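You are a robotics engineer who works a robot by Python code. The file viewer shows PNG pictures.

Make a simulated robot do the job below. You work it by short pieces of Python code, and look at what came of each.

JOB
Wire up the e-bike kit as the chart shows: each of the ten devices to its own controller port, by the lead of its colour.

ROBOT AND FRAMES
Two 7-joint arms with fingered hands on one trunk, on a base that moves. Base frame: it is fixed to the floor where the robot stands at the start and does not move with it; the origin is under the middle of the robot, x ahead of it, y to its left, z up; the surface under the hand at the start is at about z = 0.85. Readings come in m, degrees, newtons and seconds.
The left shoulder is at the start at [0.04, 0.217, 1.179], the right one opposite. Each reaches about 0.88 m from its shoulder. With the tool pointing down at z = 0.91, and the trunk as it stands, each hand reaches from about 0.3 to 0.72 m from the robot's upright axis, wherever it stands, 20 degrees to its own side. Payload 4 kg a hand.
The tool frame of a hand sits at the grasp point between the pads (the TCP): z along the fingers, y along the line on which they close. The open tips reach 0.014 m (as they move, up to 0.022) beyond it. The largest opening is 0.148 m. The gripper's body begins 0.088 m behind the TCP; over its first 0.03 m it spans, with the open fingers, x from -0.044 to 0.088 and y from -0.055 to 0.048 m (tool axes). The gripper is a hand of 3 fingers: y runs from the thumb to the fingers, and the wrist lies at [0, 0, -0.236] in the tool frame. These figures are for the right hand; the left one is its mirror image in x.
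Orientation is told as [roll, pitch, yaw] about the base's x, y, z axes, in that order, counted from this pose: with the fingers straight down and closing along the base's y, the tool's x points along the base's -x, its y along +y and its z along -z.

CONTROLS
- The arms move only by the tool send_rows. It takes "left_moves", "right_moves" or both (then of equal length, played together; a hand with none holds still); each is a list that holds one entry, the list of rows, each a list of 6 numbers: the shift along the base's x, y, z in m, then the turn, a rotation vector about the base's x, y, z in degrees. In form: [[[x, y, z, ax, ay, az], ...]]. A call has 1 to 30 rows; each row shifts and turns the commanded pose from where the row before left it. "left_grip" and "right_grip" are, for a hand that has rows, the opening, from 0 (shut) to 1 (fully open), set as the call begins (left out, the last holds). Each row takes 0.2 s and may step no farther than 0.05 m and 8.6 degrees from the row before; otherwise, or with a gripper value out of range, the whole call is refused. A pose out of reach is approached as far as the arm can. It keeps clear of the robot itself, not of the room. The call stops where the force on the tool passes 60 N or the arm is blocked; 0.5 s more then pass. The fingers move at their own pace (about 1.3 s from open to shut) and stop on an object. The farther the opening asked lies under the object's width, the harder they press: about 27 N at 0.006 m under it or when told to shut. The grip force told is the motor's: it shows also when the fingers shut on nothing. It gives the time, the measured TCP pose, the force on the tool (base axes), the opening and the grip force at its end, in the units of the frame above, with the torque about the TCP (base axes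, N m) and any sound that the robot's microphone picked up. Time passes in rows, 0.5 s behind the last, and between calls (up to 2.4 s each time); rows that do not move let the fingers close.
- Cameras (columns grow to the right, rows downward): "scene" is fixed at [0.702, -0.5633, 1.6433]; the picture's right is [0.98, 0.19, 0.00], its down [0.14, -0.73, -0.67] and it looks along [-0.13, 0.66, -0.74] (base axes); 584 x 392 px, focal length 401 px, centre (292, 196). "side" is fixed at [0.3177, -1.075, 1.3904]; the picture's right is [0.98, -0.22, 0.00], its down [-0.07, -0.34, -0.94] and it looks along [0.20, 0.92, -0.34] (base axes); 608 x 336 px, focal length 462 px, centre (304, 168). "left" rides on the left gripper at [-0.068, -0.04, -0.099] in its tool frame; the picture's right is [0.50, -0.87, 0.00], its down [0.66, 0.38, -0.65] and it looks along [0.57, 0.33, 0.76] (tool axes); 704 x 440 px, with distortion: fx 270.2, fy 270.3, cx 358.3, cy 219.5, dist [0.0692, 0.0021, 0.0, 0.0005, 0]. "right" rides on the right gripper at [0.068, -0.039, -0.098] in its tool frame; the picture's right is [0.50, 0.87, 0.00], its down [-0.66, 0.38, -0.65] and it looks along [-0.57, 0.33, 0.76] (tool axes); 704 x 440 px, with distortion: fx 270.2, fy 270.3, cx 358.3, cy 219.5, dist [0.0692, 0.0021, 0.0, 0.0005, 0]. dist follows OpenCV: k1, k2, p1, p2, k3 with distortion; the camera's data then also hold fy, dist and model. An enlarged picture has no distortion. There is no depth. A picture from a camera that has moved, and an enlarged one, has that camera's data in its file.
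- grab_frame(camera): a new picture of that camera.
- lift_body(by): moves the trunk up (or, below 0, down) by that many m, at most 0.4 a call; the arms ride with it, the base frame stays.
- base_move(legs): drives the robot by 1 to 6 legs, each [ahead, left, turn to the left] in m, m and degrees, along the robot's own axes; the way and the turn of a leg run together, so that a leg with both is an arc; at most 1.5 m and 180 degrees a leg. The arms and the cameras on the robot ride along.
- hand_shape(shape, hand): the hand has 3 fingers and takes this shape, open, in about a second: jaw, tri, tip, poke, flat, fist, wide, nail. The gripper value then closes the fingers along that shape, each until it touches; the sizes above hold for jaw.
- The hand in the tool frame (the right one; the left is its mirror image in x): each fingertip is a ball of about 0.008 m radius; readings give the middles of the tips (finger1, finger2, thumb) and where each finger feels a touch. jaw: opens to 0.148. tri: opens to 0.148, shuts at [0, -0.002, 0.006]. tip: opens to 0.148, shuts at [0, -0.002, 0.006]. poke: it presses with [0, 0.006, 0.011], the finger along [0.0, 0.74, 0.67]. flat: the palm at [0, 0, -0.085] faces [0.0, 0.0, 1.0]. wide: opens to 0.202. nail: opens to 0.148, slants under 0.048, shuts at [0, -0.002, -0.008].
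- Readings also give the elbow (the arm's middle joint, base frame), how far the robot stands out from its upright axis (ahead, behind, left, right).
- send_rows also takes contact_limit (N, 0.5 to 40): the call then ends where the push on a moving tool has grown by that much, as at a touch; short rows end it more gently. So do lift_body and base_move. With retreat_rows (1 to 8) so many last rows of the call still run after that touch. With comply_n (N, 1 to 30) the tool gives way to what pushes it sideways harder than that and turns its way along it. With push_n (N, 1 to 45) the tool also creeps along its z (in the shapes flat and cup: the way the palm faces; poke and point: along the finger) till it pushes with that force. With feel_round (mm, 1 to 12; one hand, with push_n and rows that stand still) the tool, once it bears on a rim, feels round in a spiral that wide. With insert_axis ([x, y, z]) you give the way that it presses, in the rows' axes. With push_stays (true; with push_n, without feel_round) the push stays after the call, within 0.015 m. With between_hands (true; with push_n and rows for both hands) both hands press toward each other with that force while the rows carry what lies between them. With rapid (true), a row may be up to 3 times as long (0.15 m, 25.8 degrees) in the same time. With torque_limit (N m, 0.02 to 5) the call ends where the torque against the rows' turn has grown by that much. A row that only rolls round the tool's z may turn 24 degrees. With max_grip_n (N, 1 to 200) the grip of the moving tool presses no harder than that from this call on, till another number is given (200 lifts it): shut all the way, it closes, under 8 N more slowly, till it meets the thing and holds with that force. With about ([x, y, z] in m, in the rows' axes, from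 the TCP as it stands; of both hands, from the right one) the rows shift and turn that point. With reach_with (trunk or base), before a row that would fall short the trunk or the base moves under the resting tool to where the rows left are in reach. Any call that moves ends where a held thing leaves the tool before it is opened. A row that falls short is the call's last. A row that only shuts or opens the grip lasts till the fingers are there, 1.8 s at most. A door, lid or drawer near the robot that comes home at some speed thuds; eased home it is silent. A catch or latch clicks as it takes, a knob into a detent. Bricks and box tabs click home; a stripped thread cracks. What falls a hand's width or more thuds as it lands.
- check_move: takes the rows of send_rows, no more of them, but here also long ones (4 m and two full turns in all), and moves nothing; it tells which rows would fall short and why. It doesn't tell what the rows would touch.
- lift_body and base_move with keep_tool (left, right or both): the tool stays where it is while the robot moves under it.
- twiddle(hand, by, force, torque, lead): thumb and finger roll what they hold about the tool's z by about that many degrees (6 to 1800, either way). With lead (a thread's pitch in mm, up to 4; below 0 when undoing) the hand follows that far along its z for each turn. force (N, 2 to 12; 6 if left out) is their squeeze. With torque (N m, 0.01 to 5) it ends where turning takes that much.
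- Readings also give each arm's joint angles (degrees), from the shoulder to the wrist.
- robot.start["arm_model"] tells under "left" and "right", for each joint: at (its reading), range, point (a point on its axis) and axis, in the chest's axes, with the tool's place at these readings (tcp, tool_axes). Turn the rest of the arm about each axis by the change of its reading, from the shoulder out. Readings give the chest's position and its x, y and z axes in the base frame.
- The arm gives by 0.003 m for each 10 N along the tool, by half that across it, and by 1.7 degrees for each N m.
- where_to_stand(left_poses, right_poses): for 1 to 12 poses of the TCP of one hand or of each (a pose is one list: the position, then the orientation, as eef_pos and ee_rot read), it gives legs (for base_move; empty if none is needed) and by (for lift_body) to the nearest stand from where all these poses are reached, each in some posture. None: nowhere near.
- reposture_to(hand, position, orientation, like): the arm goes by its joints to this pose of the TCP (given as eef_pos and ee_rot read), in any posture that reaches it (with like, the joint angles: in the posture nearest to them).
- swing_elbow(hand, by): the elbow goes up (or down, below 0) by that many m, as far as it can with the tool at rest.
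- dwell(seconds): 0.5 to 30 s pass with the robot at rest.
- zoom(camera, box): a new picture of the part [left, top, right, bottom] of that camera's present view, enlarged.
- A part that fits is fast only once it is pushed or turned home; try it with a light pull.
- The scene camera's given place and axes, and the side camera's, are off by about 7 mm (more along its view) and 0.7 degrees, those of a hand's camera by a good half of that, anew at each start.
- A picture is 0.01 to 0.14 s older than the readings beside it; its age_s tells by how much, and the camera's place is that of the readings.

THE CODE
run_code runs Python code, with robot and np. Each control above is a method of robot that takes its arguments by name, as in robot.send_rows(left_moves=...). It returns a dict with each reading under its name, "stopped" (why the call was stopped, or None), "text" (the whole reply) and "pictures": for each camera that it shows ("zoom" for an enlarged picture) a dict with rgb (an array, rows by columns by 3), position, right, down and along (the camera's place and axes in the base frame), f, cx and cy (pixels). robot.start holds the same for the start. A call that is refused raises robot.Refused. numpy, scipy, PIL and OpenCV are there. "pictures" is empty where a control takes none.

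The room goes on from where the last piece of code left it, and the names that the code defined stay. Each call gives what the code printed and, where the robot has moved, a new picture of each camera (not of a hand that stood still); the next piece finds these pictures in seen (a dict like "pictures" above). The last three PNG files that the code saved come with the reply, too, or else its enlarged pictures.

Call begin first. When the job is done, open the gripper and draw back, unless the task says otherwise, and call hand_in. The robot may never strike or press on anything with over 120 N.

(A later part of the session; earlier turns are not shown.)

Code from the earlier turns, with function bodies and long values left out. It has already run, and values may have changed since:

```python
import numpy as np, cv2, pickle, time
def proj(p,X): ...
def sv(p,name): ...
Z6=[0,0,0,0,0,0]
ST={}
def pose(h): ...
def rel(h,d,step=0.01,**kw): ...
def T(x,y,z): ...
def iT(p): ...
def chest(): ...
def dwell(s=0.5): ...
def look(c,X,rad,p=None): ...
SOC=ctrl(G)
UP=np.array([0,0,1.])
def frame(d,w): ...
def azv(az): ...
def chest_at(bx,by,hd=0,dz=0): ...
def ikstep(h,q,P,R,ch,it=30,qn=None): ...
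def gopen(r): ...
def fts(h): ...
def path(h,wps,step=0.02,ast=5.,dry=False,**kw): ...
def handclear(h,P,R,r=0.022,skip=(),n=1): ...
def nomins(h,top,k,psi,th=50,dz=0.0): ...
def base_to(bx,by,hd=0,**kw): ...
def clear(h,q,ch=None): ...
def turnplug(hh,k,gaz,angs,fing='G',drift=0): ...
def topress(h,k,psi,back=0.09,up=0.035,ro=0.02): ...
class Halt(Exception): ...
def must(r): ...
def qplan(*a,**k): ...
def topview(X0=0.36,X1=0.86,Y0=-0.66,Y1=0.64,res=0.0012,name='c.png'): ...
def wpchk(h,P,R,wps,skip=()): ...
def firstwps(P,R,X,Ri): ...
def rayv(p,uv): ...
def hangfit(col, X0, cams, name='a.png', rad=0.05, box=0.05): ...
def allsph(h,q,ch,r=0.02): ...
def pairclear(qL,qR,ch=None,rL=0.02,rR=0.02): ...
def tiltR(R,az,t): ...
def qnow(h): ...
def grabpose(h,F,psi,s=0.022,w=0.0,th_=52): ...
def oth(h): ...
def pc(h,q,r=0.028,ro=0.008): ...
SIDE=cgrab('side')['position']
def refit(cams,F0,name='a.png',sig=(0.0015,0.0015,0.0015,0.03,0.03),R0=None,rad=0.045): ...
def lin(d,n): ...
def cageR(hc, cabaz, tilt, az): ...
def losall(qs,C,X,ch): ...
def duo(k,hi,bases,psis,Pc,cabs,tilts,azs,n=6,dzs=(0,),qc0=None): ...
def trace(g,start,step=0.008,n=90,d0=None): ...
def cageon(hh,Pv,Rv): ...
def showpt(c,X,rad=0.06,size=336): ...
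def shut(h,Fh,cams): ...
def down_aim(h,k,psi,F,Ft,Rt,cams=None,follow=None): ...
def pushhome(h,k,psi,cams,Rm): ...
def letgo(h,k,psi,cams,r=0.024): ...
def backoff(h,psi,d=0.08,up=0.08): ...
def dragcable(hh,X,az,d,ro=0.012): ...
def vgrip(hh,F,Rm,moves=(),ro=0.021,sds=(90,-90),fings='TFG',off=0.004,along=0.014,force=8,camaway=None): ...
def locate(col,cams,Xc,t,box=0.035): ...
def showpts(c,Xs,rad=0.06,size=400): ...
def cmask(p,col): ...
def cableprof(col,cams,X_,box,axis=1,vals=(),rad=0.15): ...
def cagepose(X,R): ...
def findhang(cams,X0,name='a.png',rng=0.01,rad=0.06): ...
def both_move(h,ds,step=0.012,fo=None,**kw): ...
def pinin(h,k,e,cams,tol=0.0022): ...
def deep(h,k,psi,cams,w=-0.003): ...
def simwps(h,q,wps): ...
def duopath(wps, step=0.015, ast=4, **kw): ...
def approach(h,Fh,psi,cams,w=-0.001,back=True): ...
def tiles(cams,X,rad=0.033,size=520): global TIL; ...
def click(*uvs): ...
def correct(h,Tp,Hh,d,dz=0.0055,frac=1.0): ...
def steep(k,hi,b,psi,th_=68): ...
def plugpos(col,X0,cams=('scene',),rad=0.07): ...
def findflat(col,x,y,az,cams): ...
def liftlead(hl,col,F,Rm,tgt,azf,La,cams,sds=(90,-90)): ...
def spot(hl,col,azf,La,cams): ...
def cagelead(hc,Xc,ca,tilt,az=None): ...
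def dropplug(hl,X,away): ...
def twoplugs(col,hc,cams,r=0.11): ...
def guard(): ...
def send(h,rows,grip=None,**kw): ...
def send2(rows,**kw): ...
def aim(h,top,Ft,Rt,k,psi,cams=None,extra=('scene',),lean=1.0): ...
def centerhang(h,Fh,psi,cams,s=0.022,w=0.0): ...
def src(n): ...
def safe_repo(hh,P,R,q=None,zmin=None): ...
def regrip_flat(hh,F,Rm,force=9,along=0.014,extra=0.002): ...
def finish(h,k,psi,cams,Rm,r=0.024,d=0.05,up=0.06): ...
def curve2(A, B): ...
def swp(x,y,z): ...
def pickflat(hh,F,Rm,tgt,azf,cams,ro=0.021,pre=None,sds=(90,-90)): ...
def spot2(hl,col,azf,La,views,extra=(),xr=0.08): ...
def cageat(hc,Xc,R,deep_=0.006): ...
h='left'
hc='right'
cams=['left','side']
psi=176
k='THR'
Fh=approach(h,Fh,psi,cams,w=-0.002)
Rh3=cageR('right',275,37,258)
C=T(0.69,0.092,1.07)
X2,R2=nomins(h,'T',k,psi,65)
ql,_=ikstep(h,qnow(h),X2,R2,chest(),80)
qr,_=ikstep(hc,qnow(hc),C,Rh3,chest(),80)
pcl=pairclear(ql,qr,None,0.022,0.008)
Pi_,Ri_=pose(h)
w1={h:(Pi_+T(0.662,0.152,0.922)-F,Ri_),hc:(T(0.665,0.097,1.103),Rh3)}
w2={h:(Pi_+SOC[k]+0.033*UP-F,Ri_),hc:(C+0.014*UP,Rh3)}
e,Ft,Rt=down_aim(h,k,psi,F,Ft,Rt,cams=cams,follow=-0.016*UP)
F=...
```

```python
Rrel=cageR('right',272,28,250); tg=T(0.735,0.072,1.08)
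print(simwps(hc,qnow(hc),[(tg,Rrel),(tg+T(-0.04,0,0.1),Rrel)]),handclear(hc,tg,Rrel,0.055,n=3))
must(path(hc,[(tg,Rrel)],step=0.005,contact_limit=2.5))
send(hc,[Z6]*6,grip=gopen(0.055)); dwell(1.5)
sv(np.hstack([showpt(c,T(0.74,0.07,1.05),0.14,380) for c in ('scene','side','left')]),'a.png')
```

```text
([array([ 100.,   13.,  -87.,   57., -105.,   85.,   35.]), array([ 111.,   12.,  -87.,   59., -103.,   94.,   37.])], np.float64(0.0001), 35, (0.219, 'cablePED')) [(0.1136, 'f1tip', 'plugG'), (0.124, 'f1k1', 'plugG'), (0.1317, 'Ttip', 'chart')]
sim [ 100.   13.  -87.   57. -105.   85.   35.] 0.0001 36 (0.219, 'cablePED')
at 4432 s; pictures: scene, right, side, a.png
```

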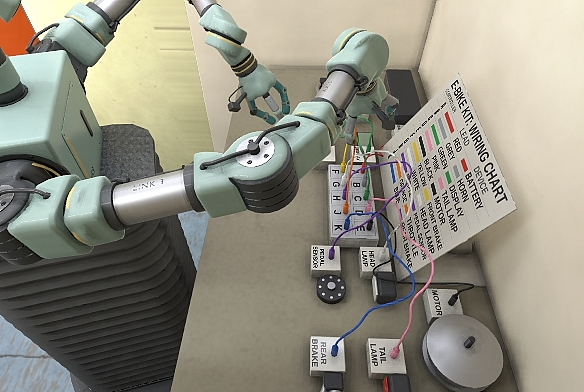

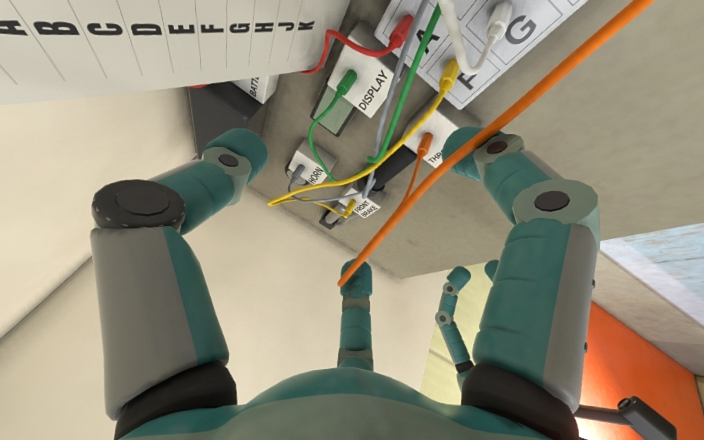

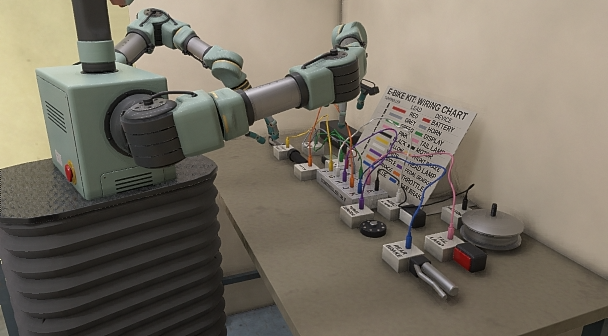

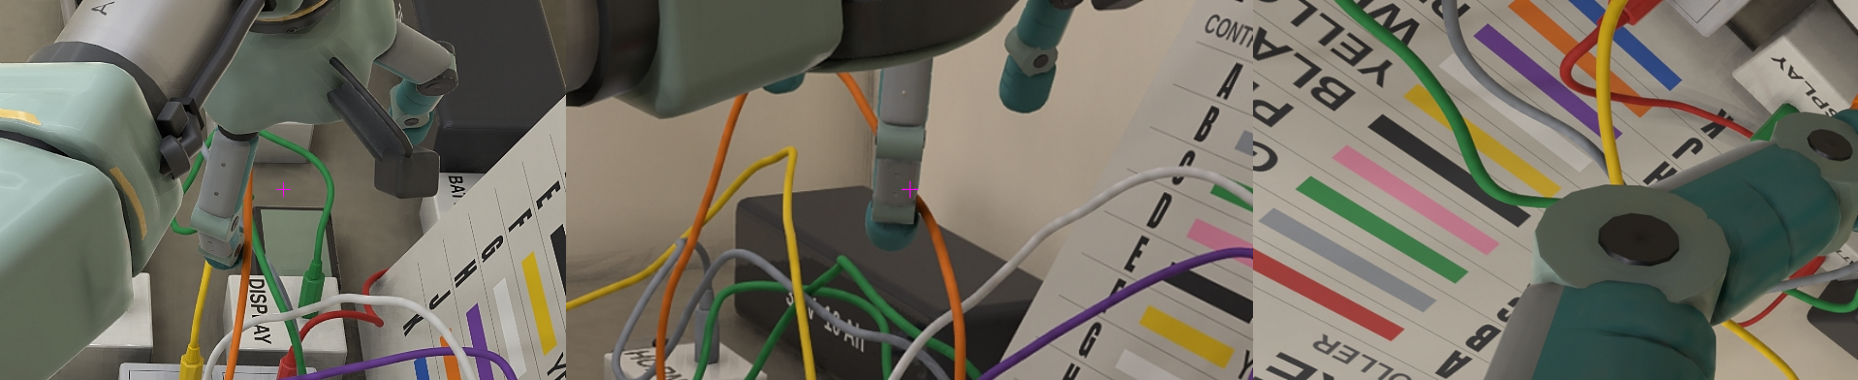

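```python
send(hc,[Z6]*3,grip=gopen(0.068))
must(rel(hc,T(-0.03,0.0,0.0),step=0.004,contact_limit=1.8)); dwell(1.5)
print(ST[hc+'_touch'],iT(ST[hc+'_mean force']),[iT(pose(hc)[0]+pose(hc)[1]@np.array(t_)).round(3) for t_ in fts(hc)])
sv(np.hstack([showpt(c,T(0.70,0.07,1.05),0.14,380) for c in ('scene','side','left')]),'a.png')
```

```text
[None, None, [-0.0052, -0.0262, 0.0151]] [-0.0013 -0.0707  0.08  ] [array([0.676, 0.023, 1.043]), array([0.668, 0.126, 1.095]), array([0.77 , 0.075, 1.088])]
at 4437 s; pictures: scene, right, side, a.png
```

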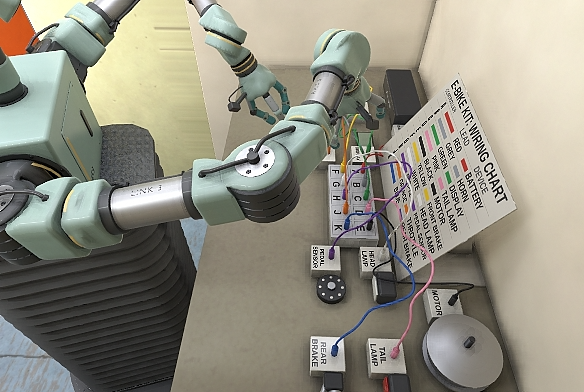

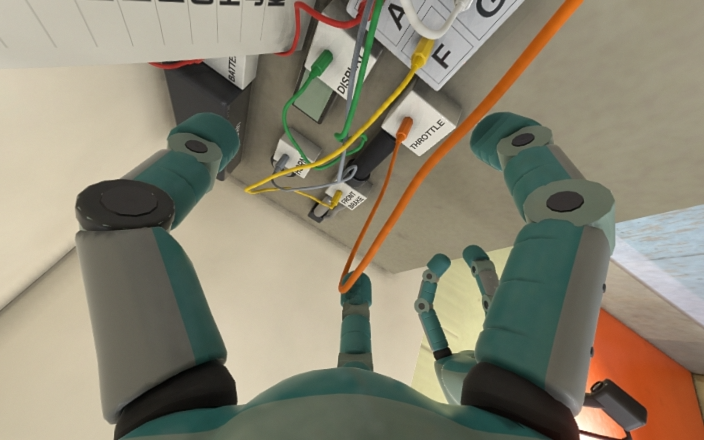

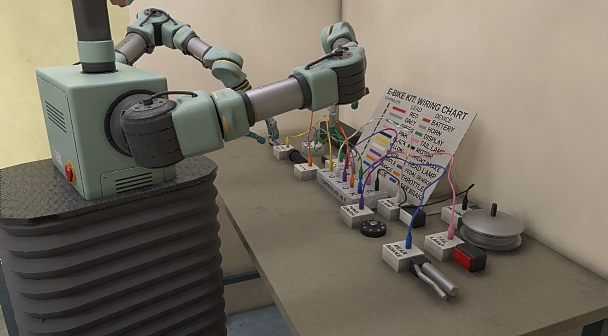

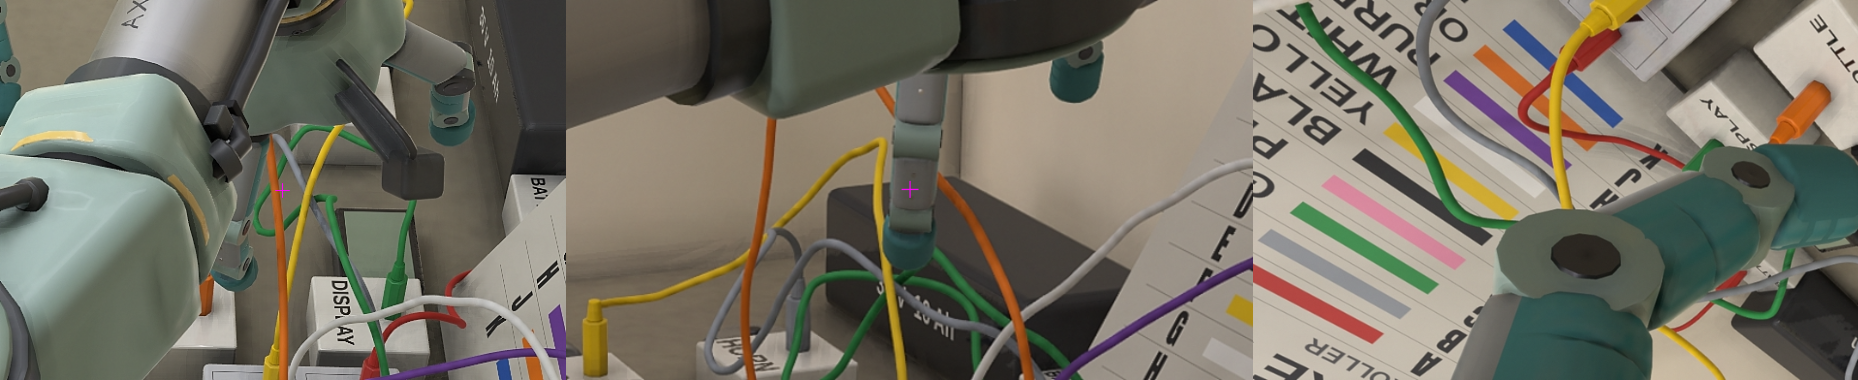

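```python
must(rel(hc,T(-0.015,0.004,0.004),step=0.004,contact_limit=1.5))
must(rel(hc,T(-0.008,0.0,0.02),step=0.004,contact_limit=1.5)); dwell(1.5)
print(iT(ST[hc+'_mean force']))
sv(np.hstack([showpt(c,T(0.68,0.1,1.07),0.1,380) for c in ('right','side','scene')]),'a.png')
```

```text
[-0.0101  0.0624 -0.01  ]
at 4441 s; pictures: scene, right, side, a.png
```

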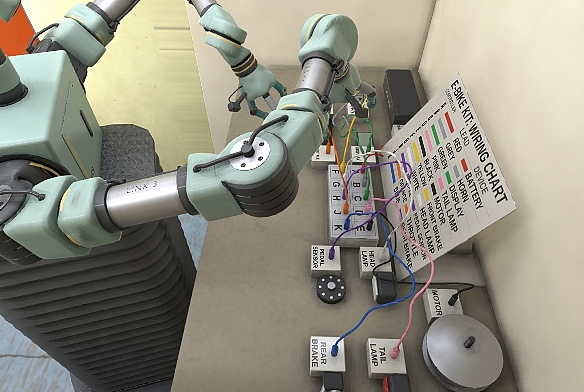

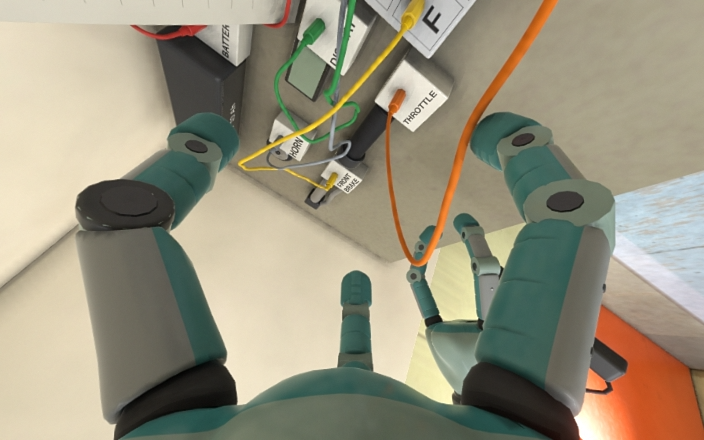

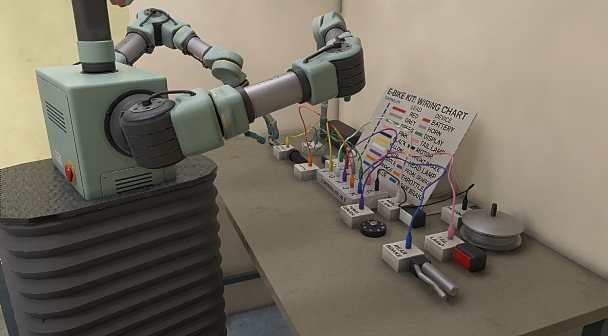

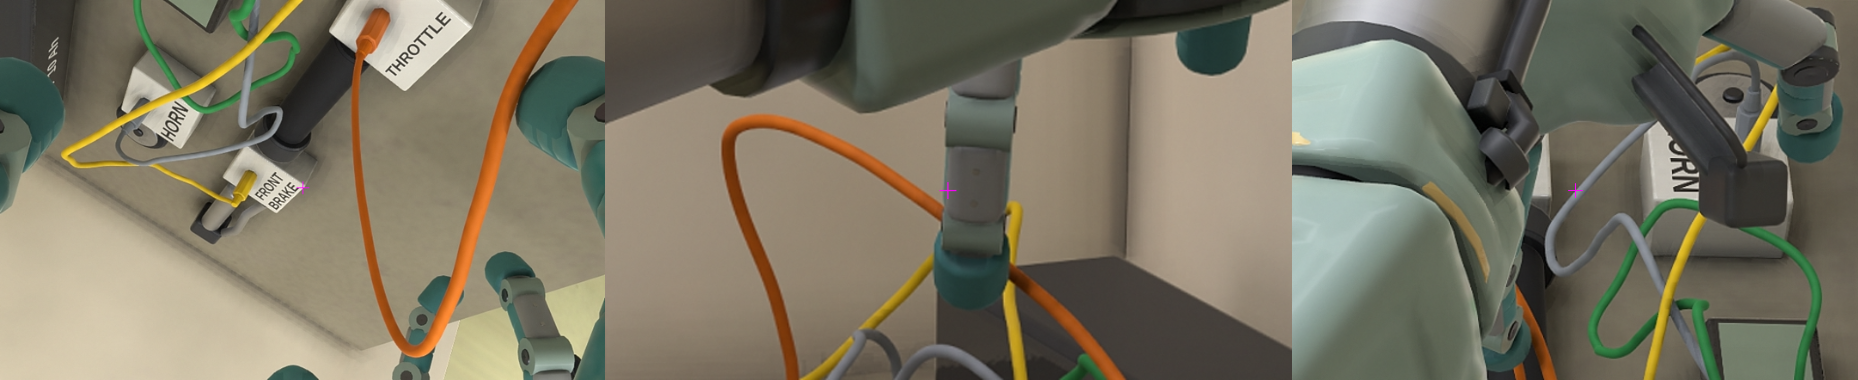

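```python
Rl_=pose('left')[1]; print(simwps('left',qnow('left'),[(T(0.55,0.25,1.08),Rl_)]))
must(path('left',[(T(0.55,0.25,1.08),Rl_)],step=0.015,contact_limit=3))
must(rel(hc,T(-0.008,-0.012,0.03),step=0.004,contact_limit=1.5))
must(rel(hc,T(0.0,-0.01,0.04),step=0.005,contact_limit=1.5)); dwell(2.5)
print(iT(ST[hc+'_mean force']))
sv(np.hstack([showpt(c,T(0.65,0.06,0.98),0.17,400) for c in ('right','side')]),'a.png')
```

```text
([array([ 128.,   46., -123.,  110., -104.,   66., -158.])], np.float64(0.0001), 14, (0.153, 'wall'))
sim [ 128.   46. -123.  110. -104.   66. -158.] 0.0001 14 (0.153, 'wall')
[ 0.0984  0.0448 -0.15  ]
at 4454 s; pictures: scene, right, left, side, a.png
```

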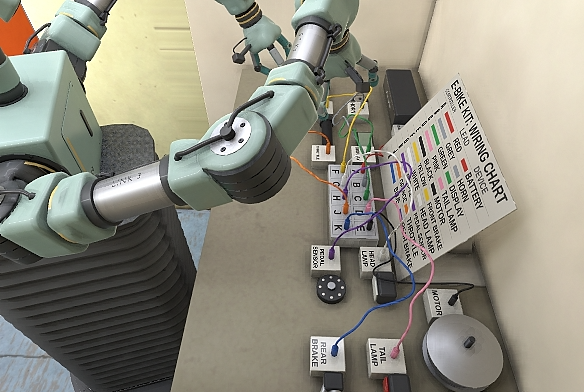

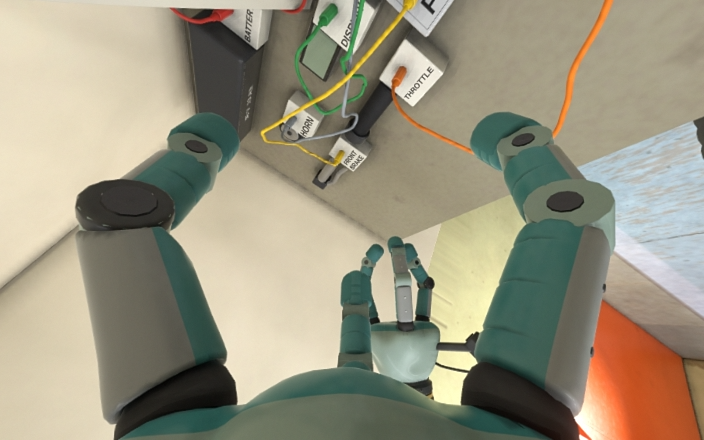

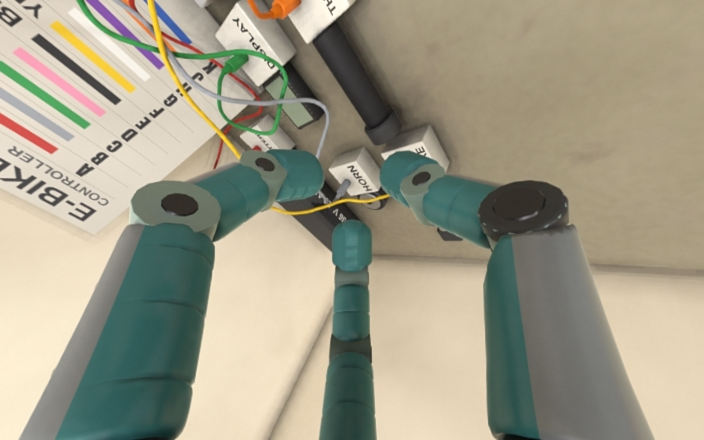

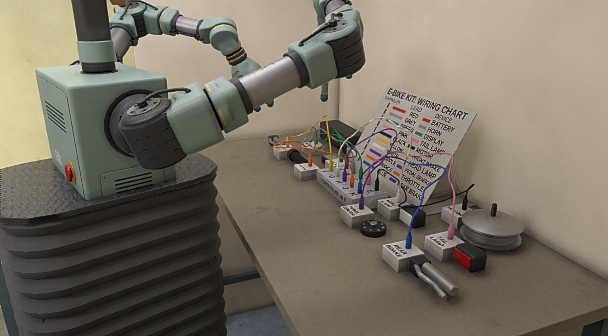

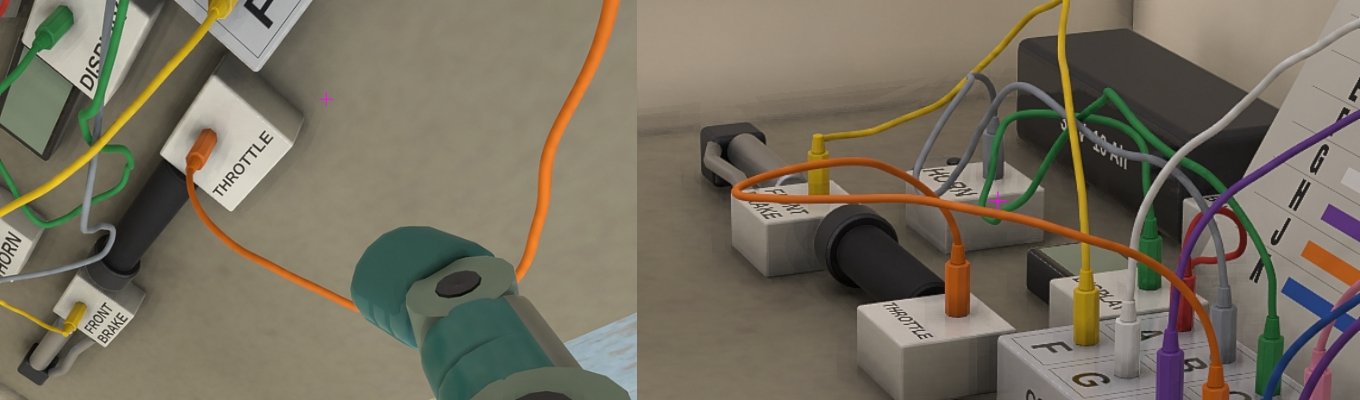

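```python
print({k_:iT(v).round(3).tolist() for k_,v in SOC.items()})
def crop(c,X,rad=0.03,size=300,lab=''):
    z=look(c,X,rad*1.7); uv=proj(z,X[None])[0]; s_=size/(2*rad*z['f']/np.linalg.norm(X-z['position']))
    M=np.array([[s_,0,size/2-s_*uv[0]],[0,s_,size/2-s_*uv[1]]]); im=cv2.warpAffine(np.ascontiguousarray(z['rgb']),M,(size,size),flags=cv2.INTER_CUBIC)
    im=np.clip(im.astype(float)*1.25,0,255).astype(np.uint8)
    cv2.putText(im,lab,(4,18),cv2.FONT_HERSHEY_SIMPLEX,0.6,(0,255,255),2); return im
sv(np.hstack([crop('right',SOC[k_]+0.012*UP,0.035,380,k_) for k_ in ('BATT','DISP','HORN','FRONT','THR')]),'a.png')
Rr=pose('right')[1]
wps=[(T(0.63,0.0,1.23),Rr),(T(0.5,-0.25,1.25),cageR('right',272,36,255))]
print(simwps('right',qnow('right'),wps))
must(path('right',wps,step=0.025,contact_limit=5)); dwell(1)
ks=['A','B','C','D','E','F','G','H','J','K']
sv(np.vstack([np.hstack([crop('side',SOC[k_]+0.012*UP,0.03,380,k_) for k_ in ks[i:i+5]]) for i in (0,5)]),'b.png')
ks=['BATT','HORN','DISP','TAIL','MOTOR','FRONT','HEAD','PED','THR','REAR']
sv(np.vstack([np.hstack([crop('side',SOC[k_]+0.012*UP,0.04,380,k_) for k_ in ks[i:i+5]]) for i in (0,5)]),'c.png')
```

```text
{'A': [0.762, 0.087, 0.891], 'B': [0.762, 0.041, 0.891], 'C': [0.762, -0.005, 0.891], 'D': [0.762, -0.051, 0.891], 'E': [0.762, -0.097, 0.891], 'F': [0.71, 0.087, 0.891], 'G': [0.71, 0.041, 0.891], 'H': [0.71, -0.005, 0.891], 'J': [0.71, -0.051, 0.891], 'K': [0.71, -0.097, 0.891], 'THR': [0.673, 0.164, 0.885], 'DISP': [0.782, 0.164, 0.885], 'PED': [0.673, -0.176, 0.885], 'HEAD': [0.782, -0.176, 0.885], 'MOTOR': [0.912, -0.275, 0.885], 'TAIL': [0.782, -0.385, 0.885], 'REAR': [0.673, -0.385, 0.885], 'HORN': [0.782, 0.374, 0.885], 'FRONT': [0.673, 0.374, 0.885], 'BATT': [0.912, 0.264, 0.885]}
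([array([ 117.,   25.,  -84.,   82., -102.,   99.,   46.]), array([124.,  69., -72., 118., -88., 108.,  43.])], np.float64(0.0), 26, (0.28, 'table'))
sim [124.  69. -72. 118. -88. 108.  43.] 0.0 26 (0.28, 'table')
at 4471 s; pictures: scene, right, side, a.png, b.png, c.png
```

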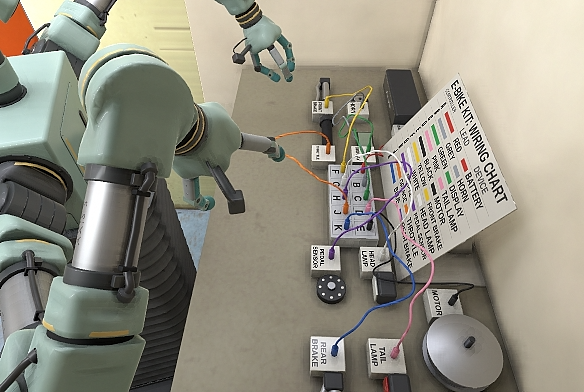

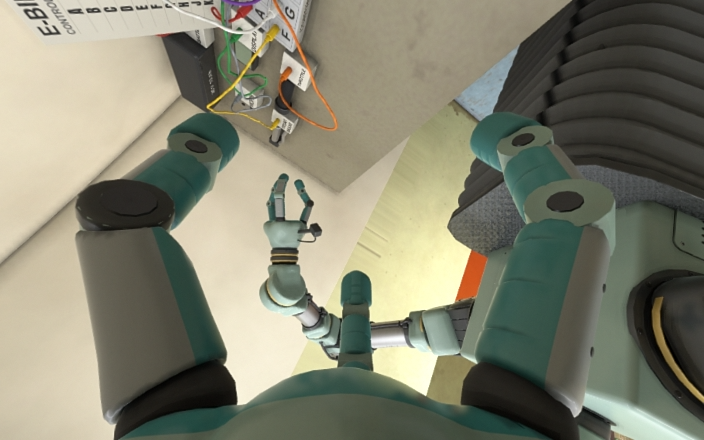

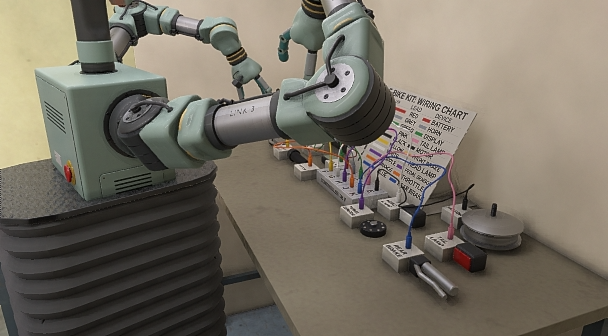

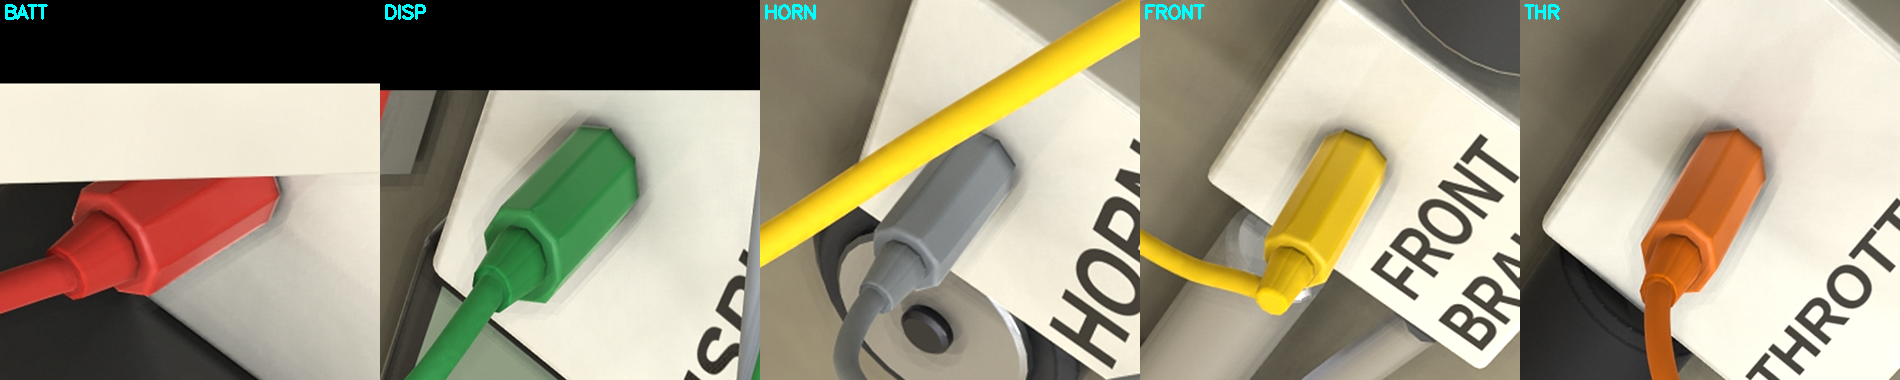

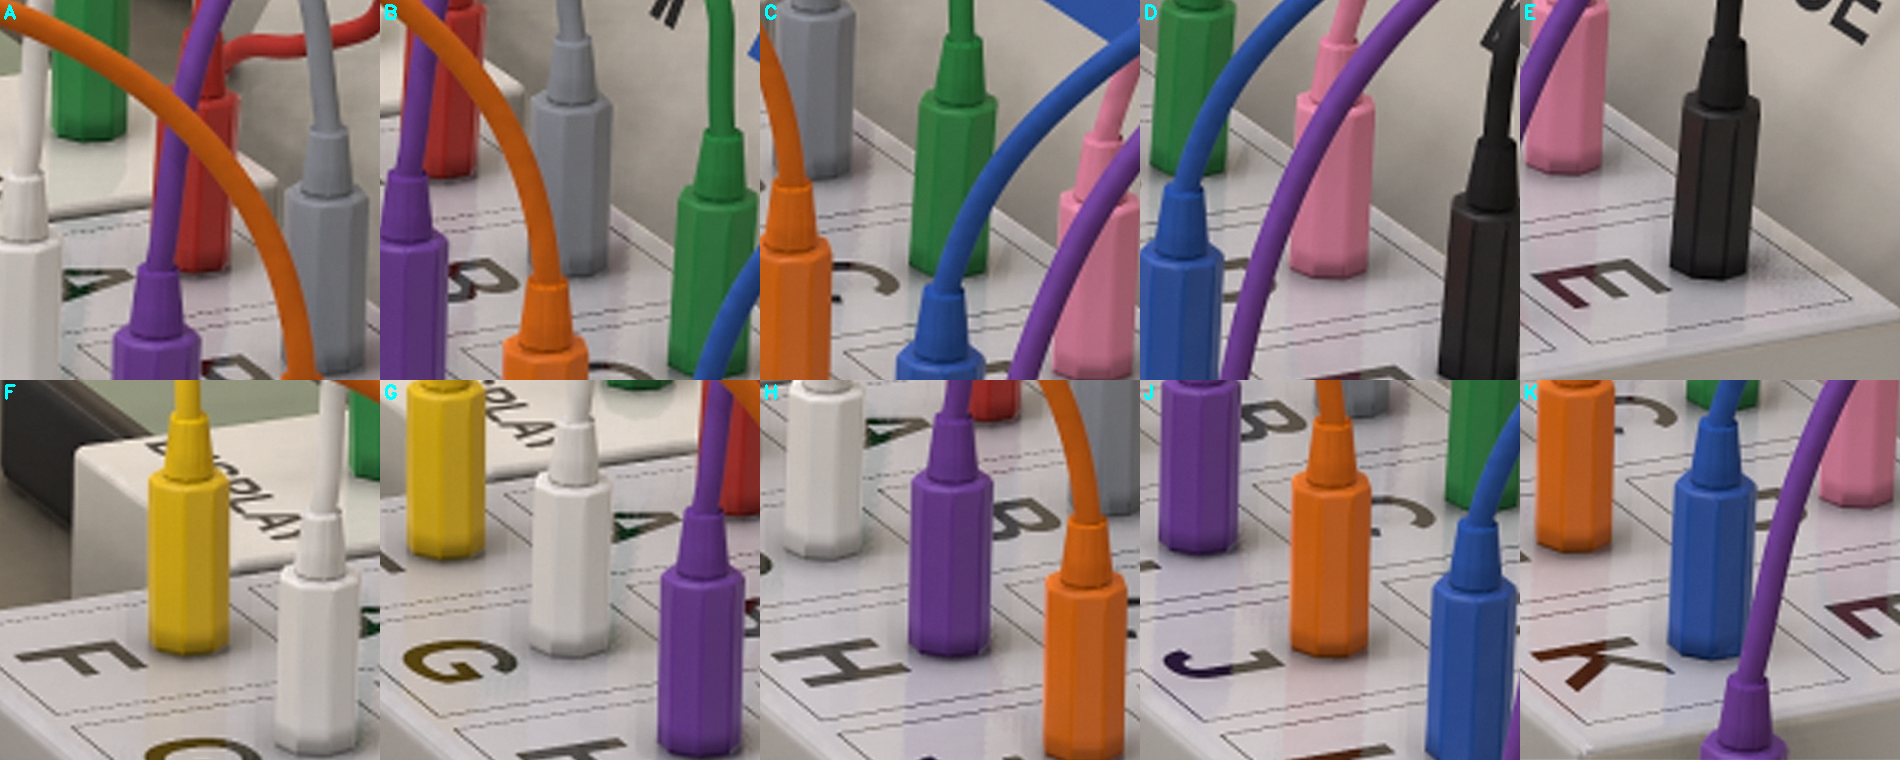

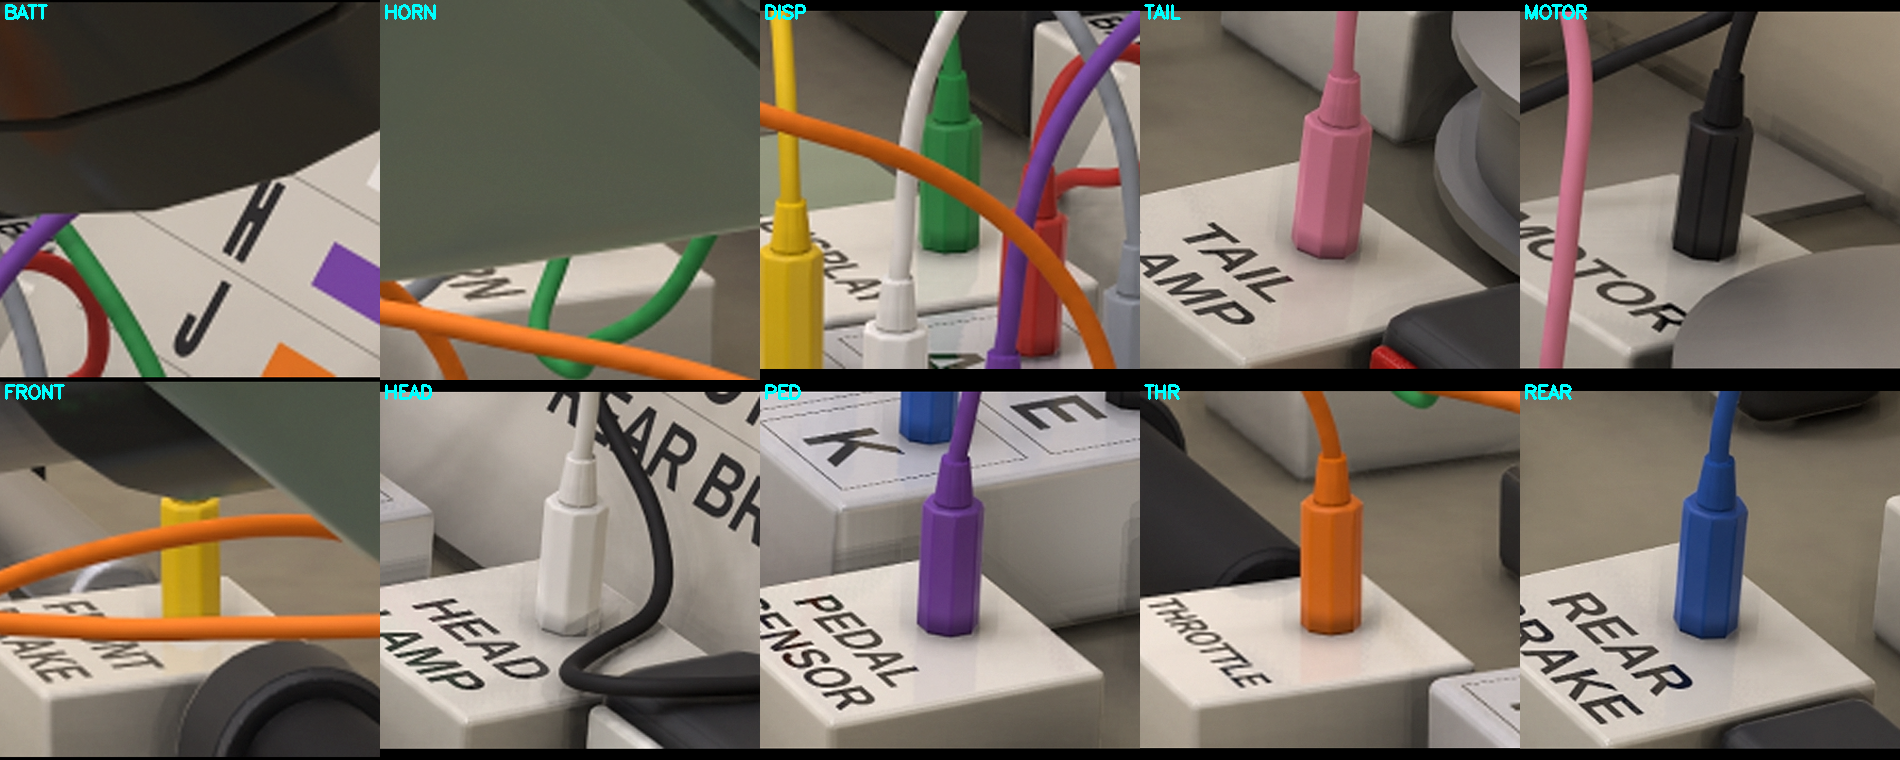

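```python
Rl_=pose('left')[1]
print(simwps('left',qnow('left'),[(T(0.58,0.27,1.13),Rl_)]))
must(path('left',[(T(0.58,0.27,1.13),Rl_)],step=0.015,contact_limit=3))
send('left',[Z6]*6,grip=1.0); send('right',[Z6]*3,grip=1.0); dwell(1)
sv(np.hstack([crop('left',SOC[k_]+0.012*UP,0.04,380,k_) for k_ in ('BATT','DISP','HORN','FRONT')]),'a.png')
sv(np.hstack([showpt('scene',T(0.93,-0.02,1.02),0.22,620),]),'b.png')
```

```text
([array([ 128.,   44., -118.,   97.,  -98.,   73., -171.])], np.float64(0.0057), 1, (0.165, 'wall'))
sim [ 128.   44. -118.   97.  -98.   73. -171.] 0.0057 1 (0.165, 'wall')
at 4480 s; pictures: scene, right, left, side, a.png, b.png
```

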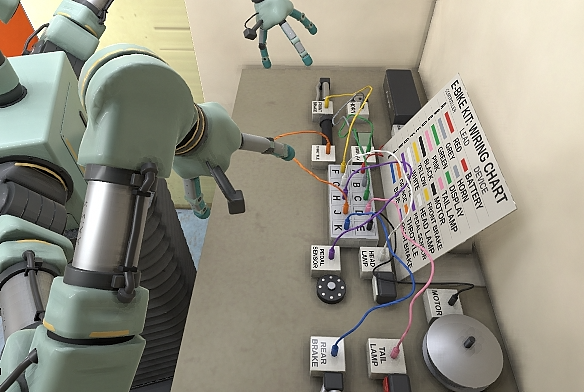

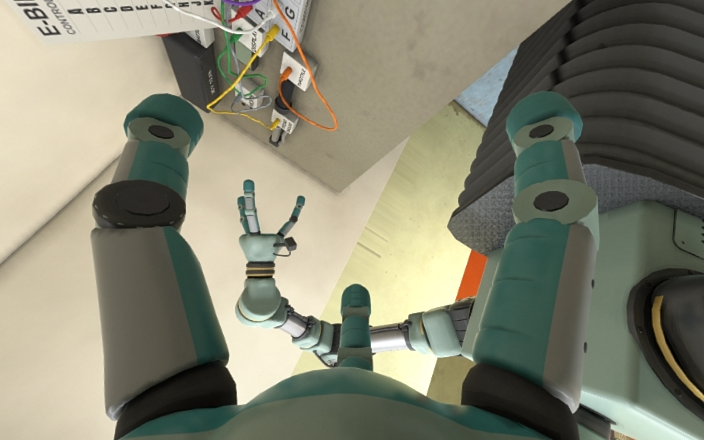

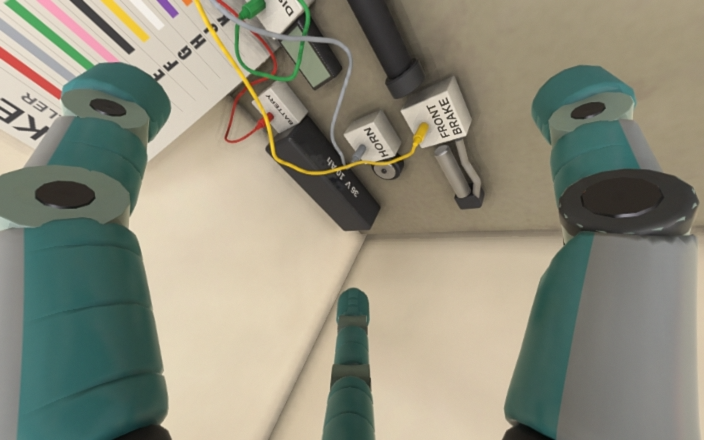

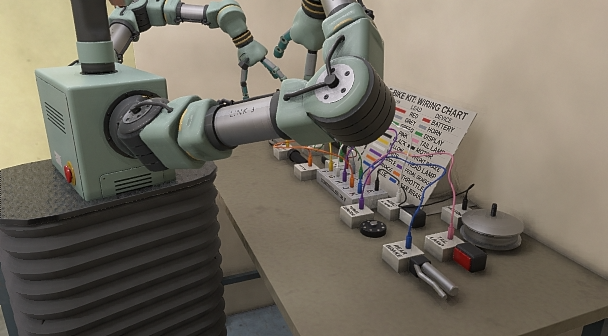

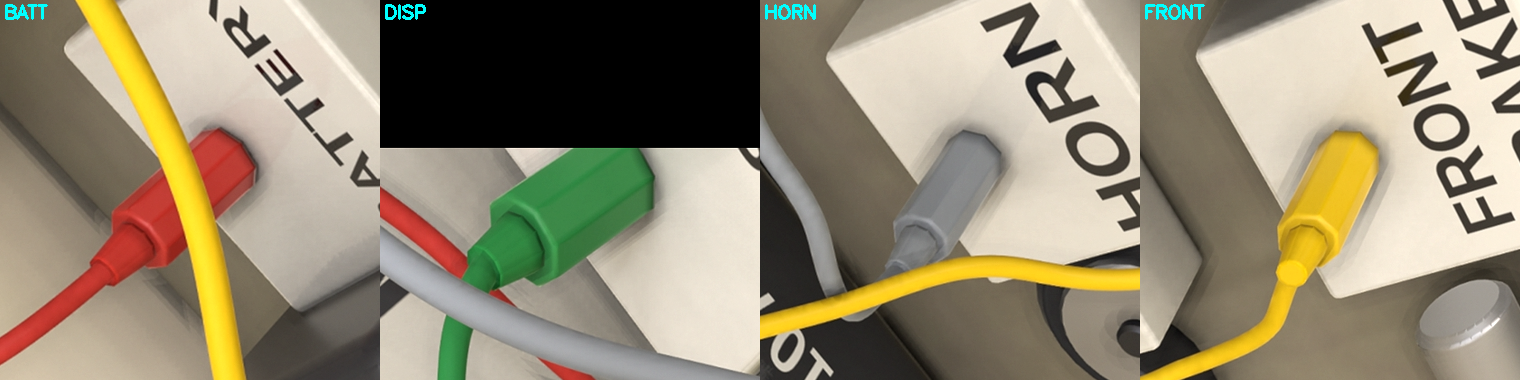

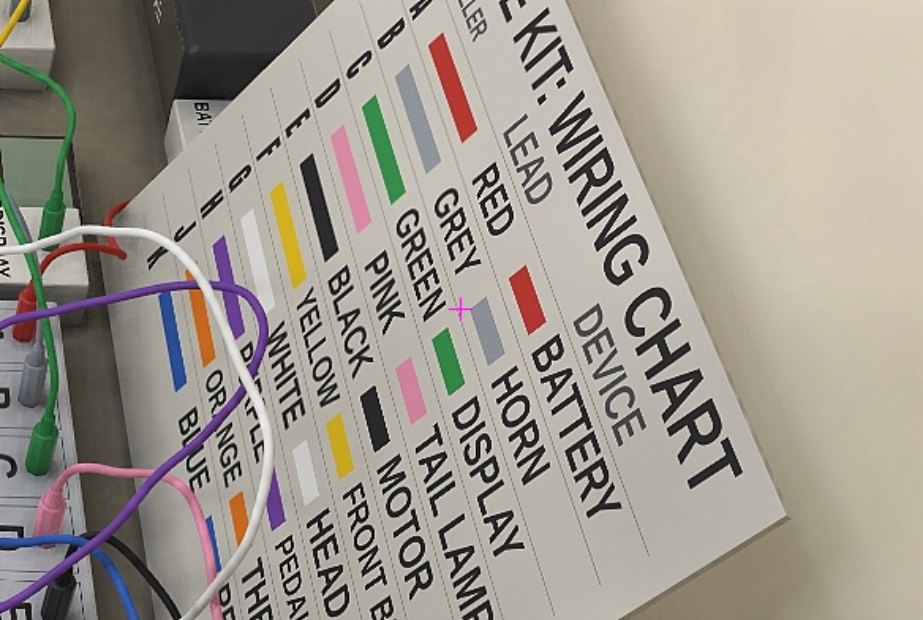

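```python
ch=chest_at(0.0,-0.12,17); print([clear(hh,qnow(hh),ch) for hh in ('left','right')])
r=base_to(0.0,-0.12,17); print(r['stopped'])
dwell(5)
for hh in ('left','right'): print(hh,iT(pose(hh)[0]),iT(ST[hh+'_mean force']).round(1),clear(hh,qnow(hh)))
sv(showpt('scene',T(0.74,-0.02,0.92),0.42,760),'a.png')
sv(np.hstack([showpt('side',T(0.73,0.15,0.92),0.17,420),showpt('side',T(0.76,-0.22,0.92),0.2,420)]),'b.png')
```

```text
[(0.166, 'wall'), (0.319, 'table')]
base [ 0.0033 -0.1199 16.9   ]
None
left [0.4949 0.2721 1.128 ] [ 0.  -0.1  0.1] (0.165, 'wall')
right [ 0.4169 -0.2489  1.2501] [-0.1 -0.1  0. ] (0.31, 'table')
at 4487 s; pictures: scene, right, left, side, a.png, b.png
```

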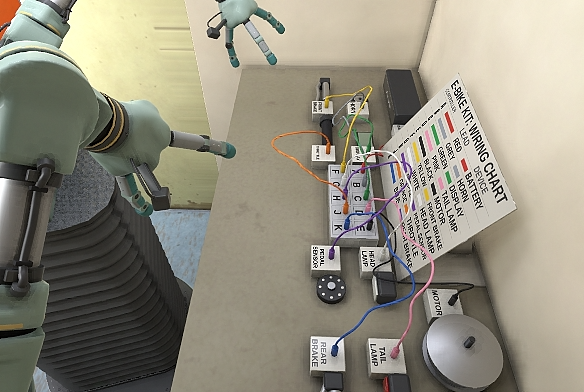

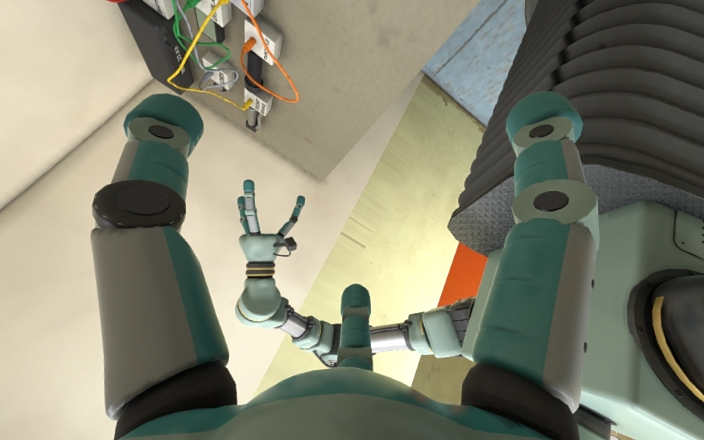

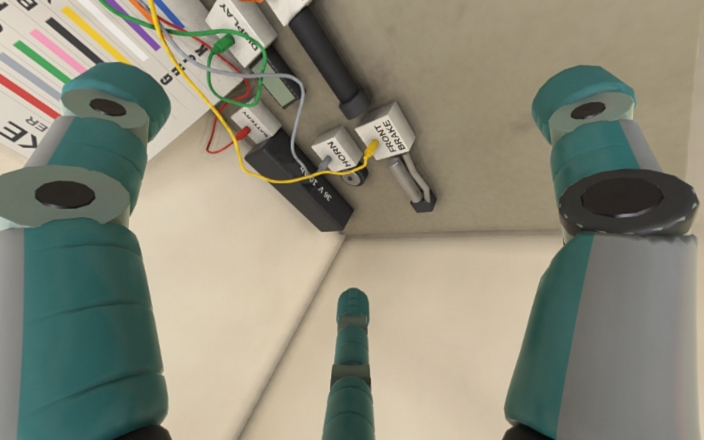

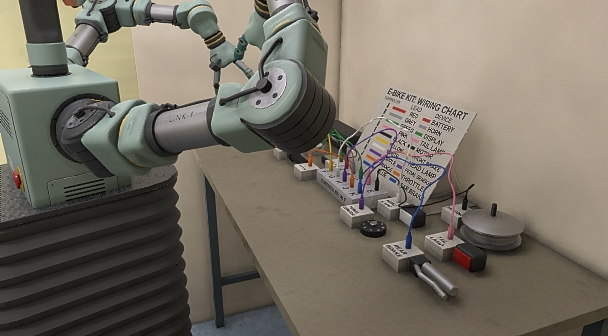

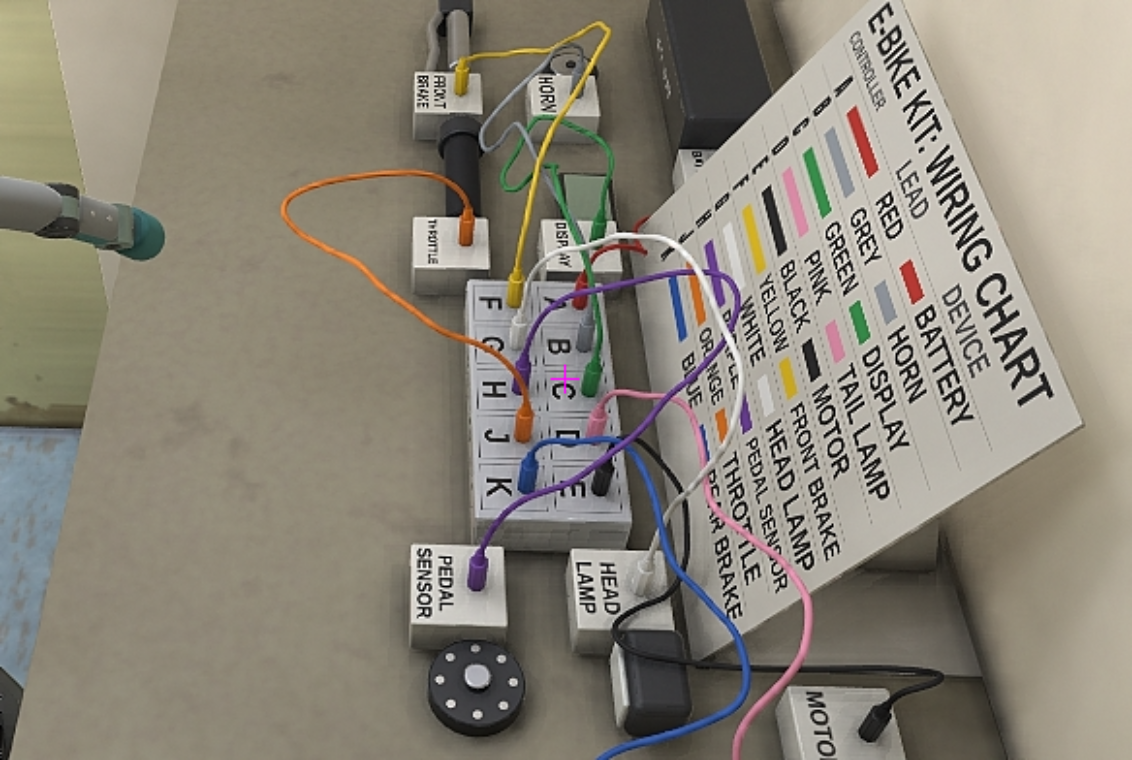

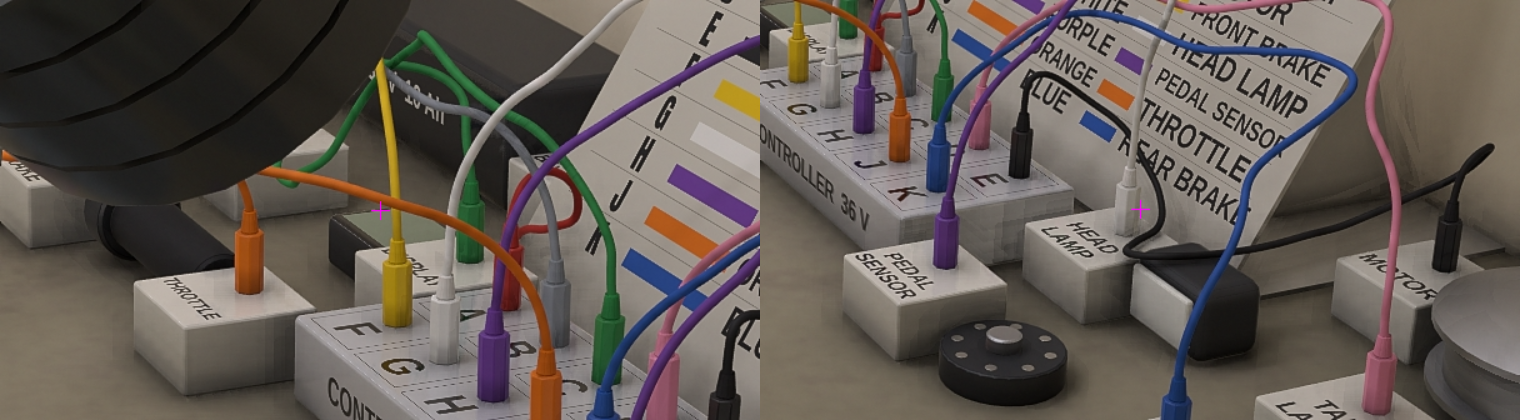

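Request:
hand_in()

```text
Handed in.
```

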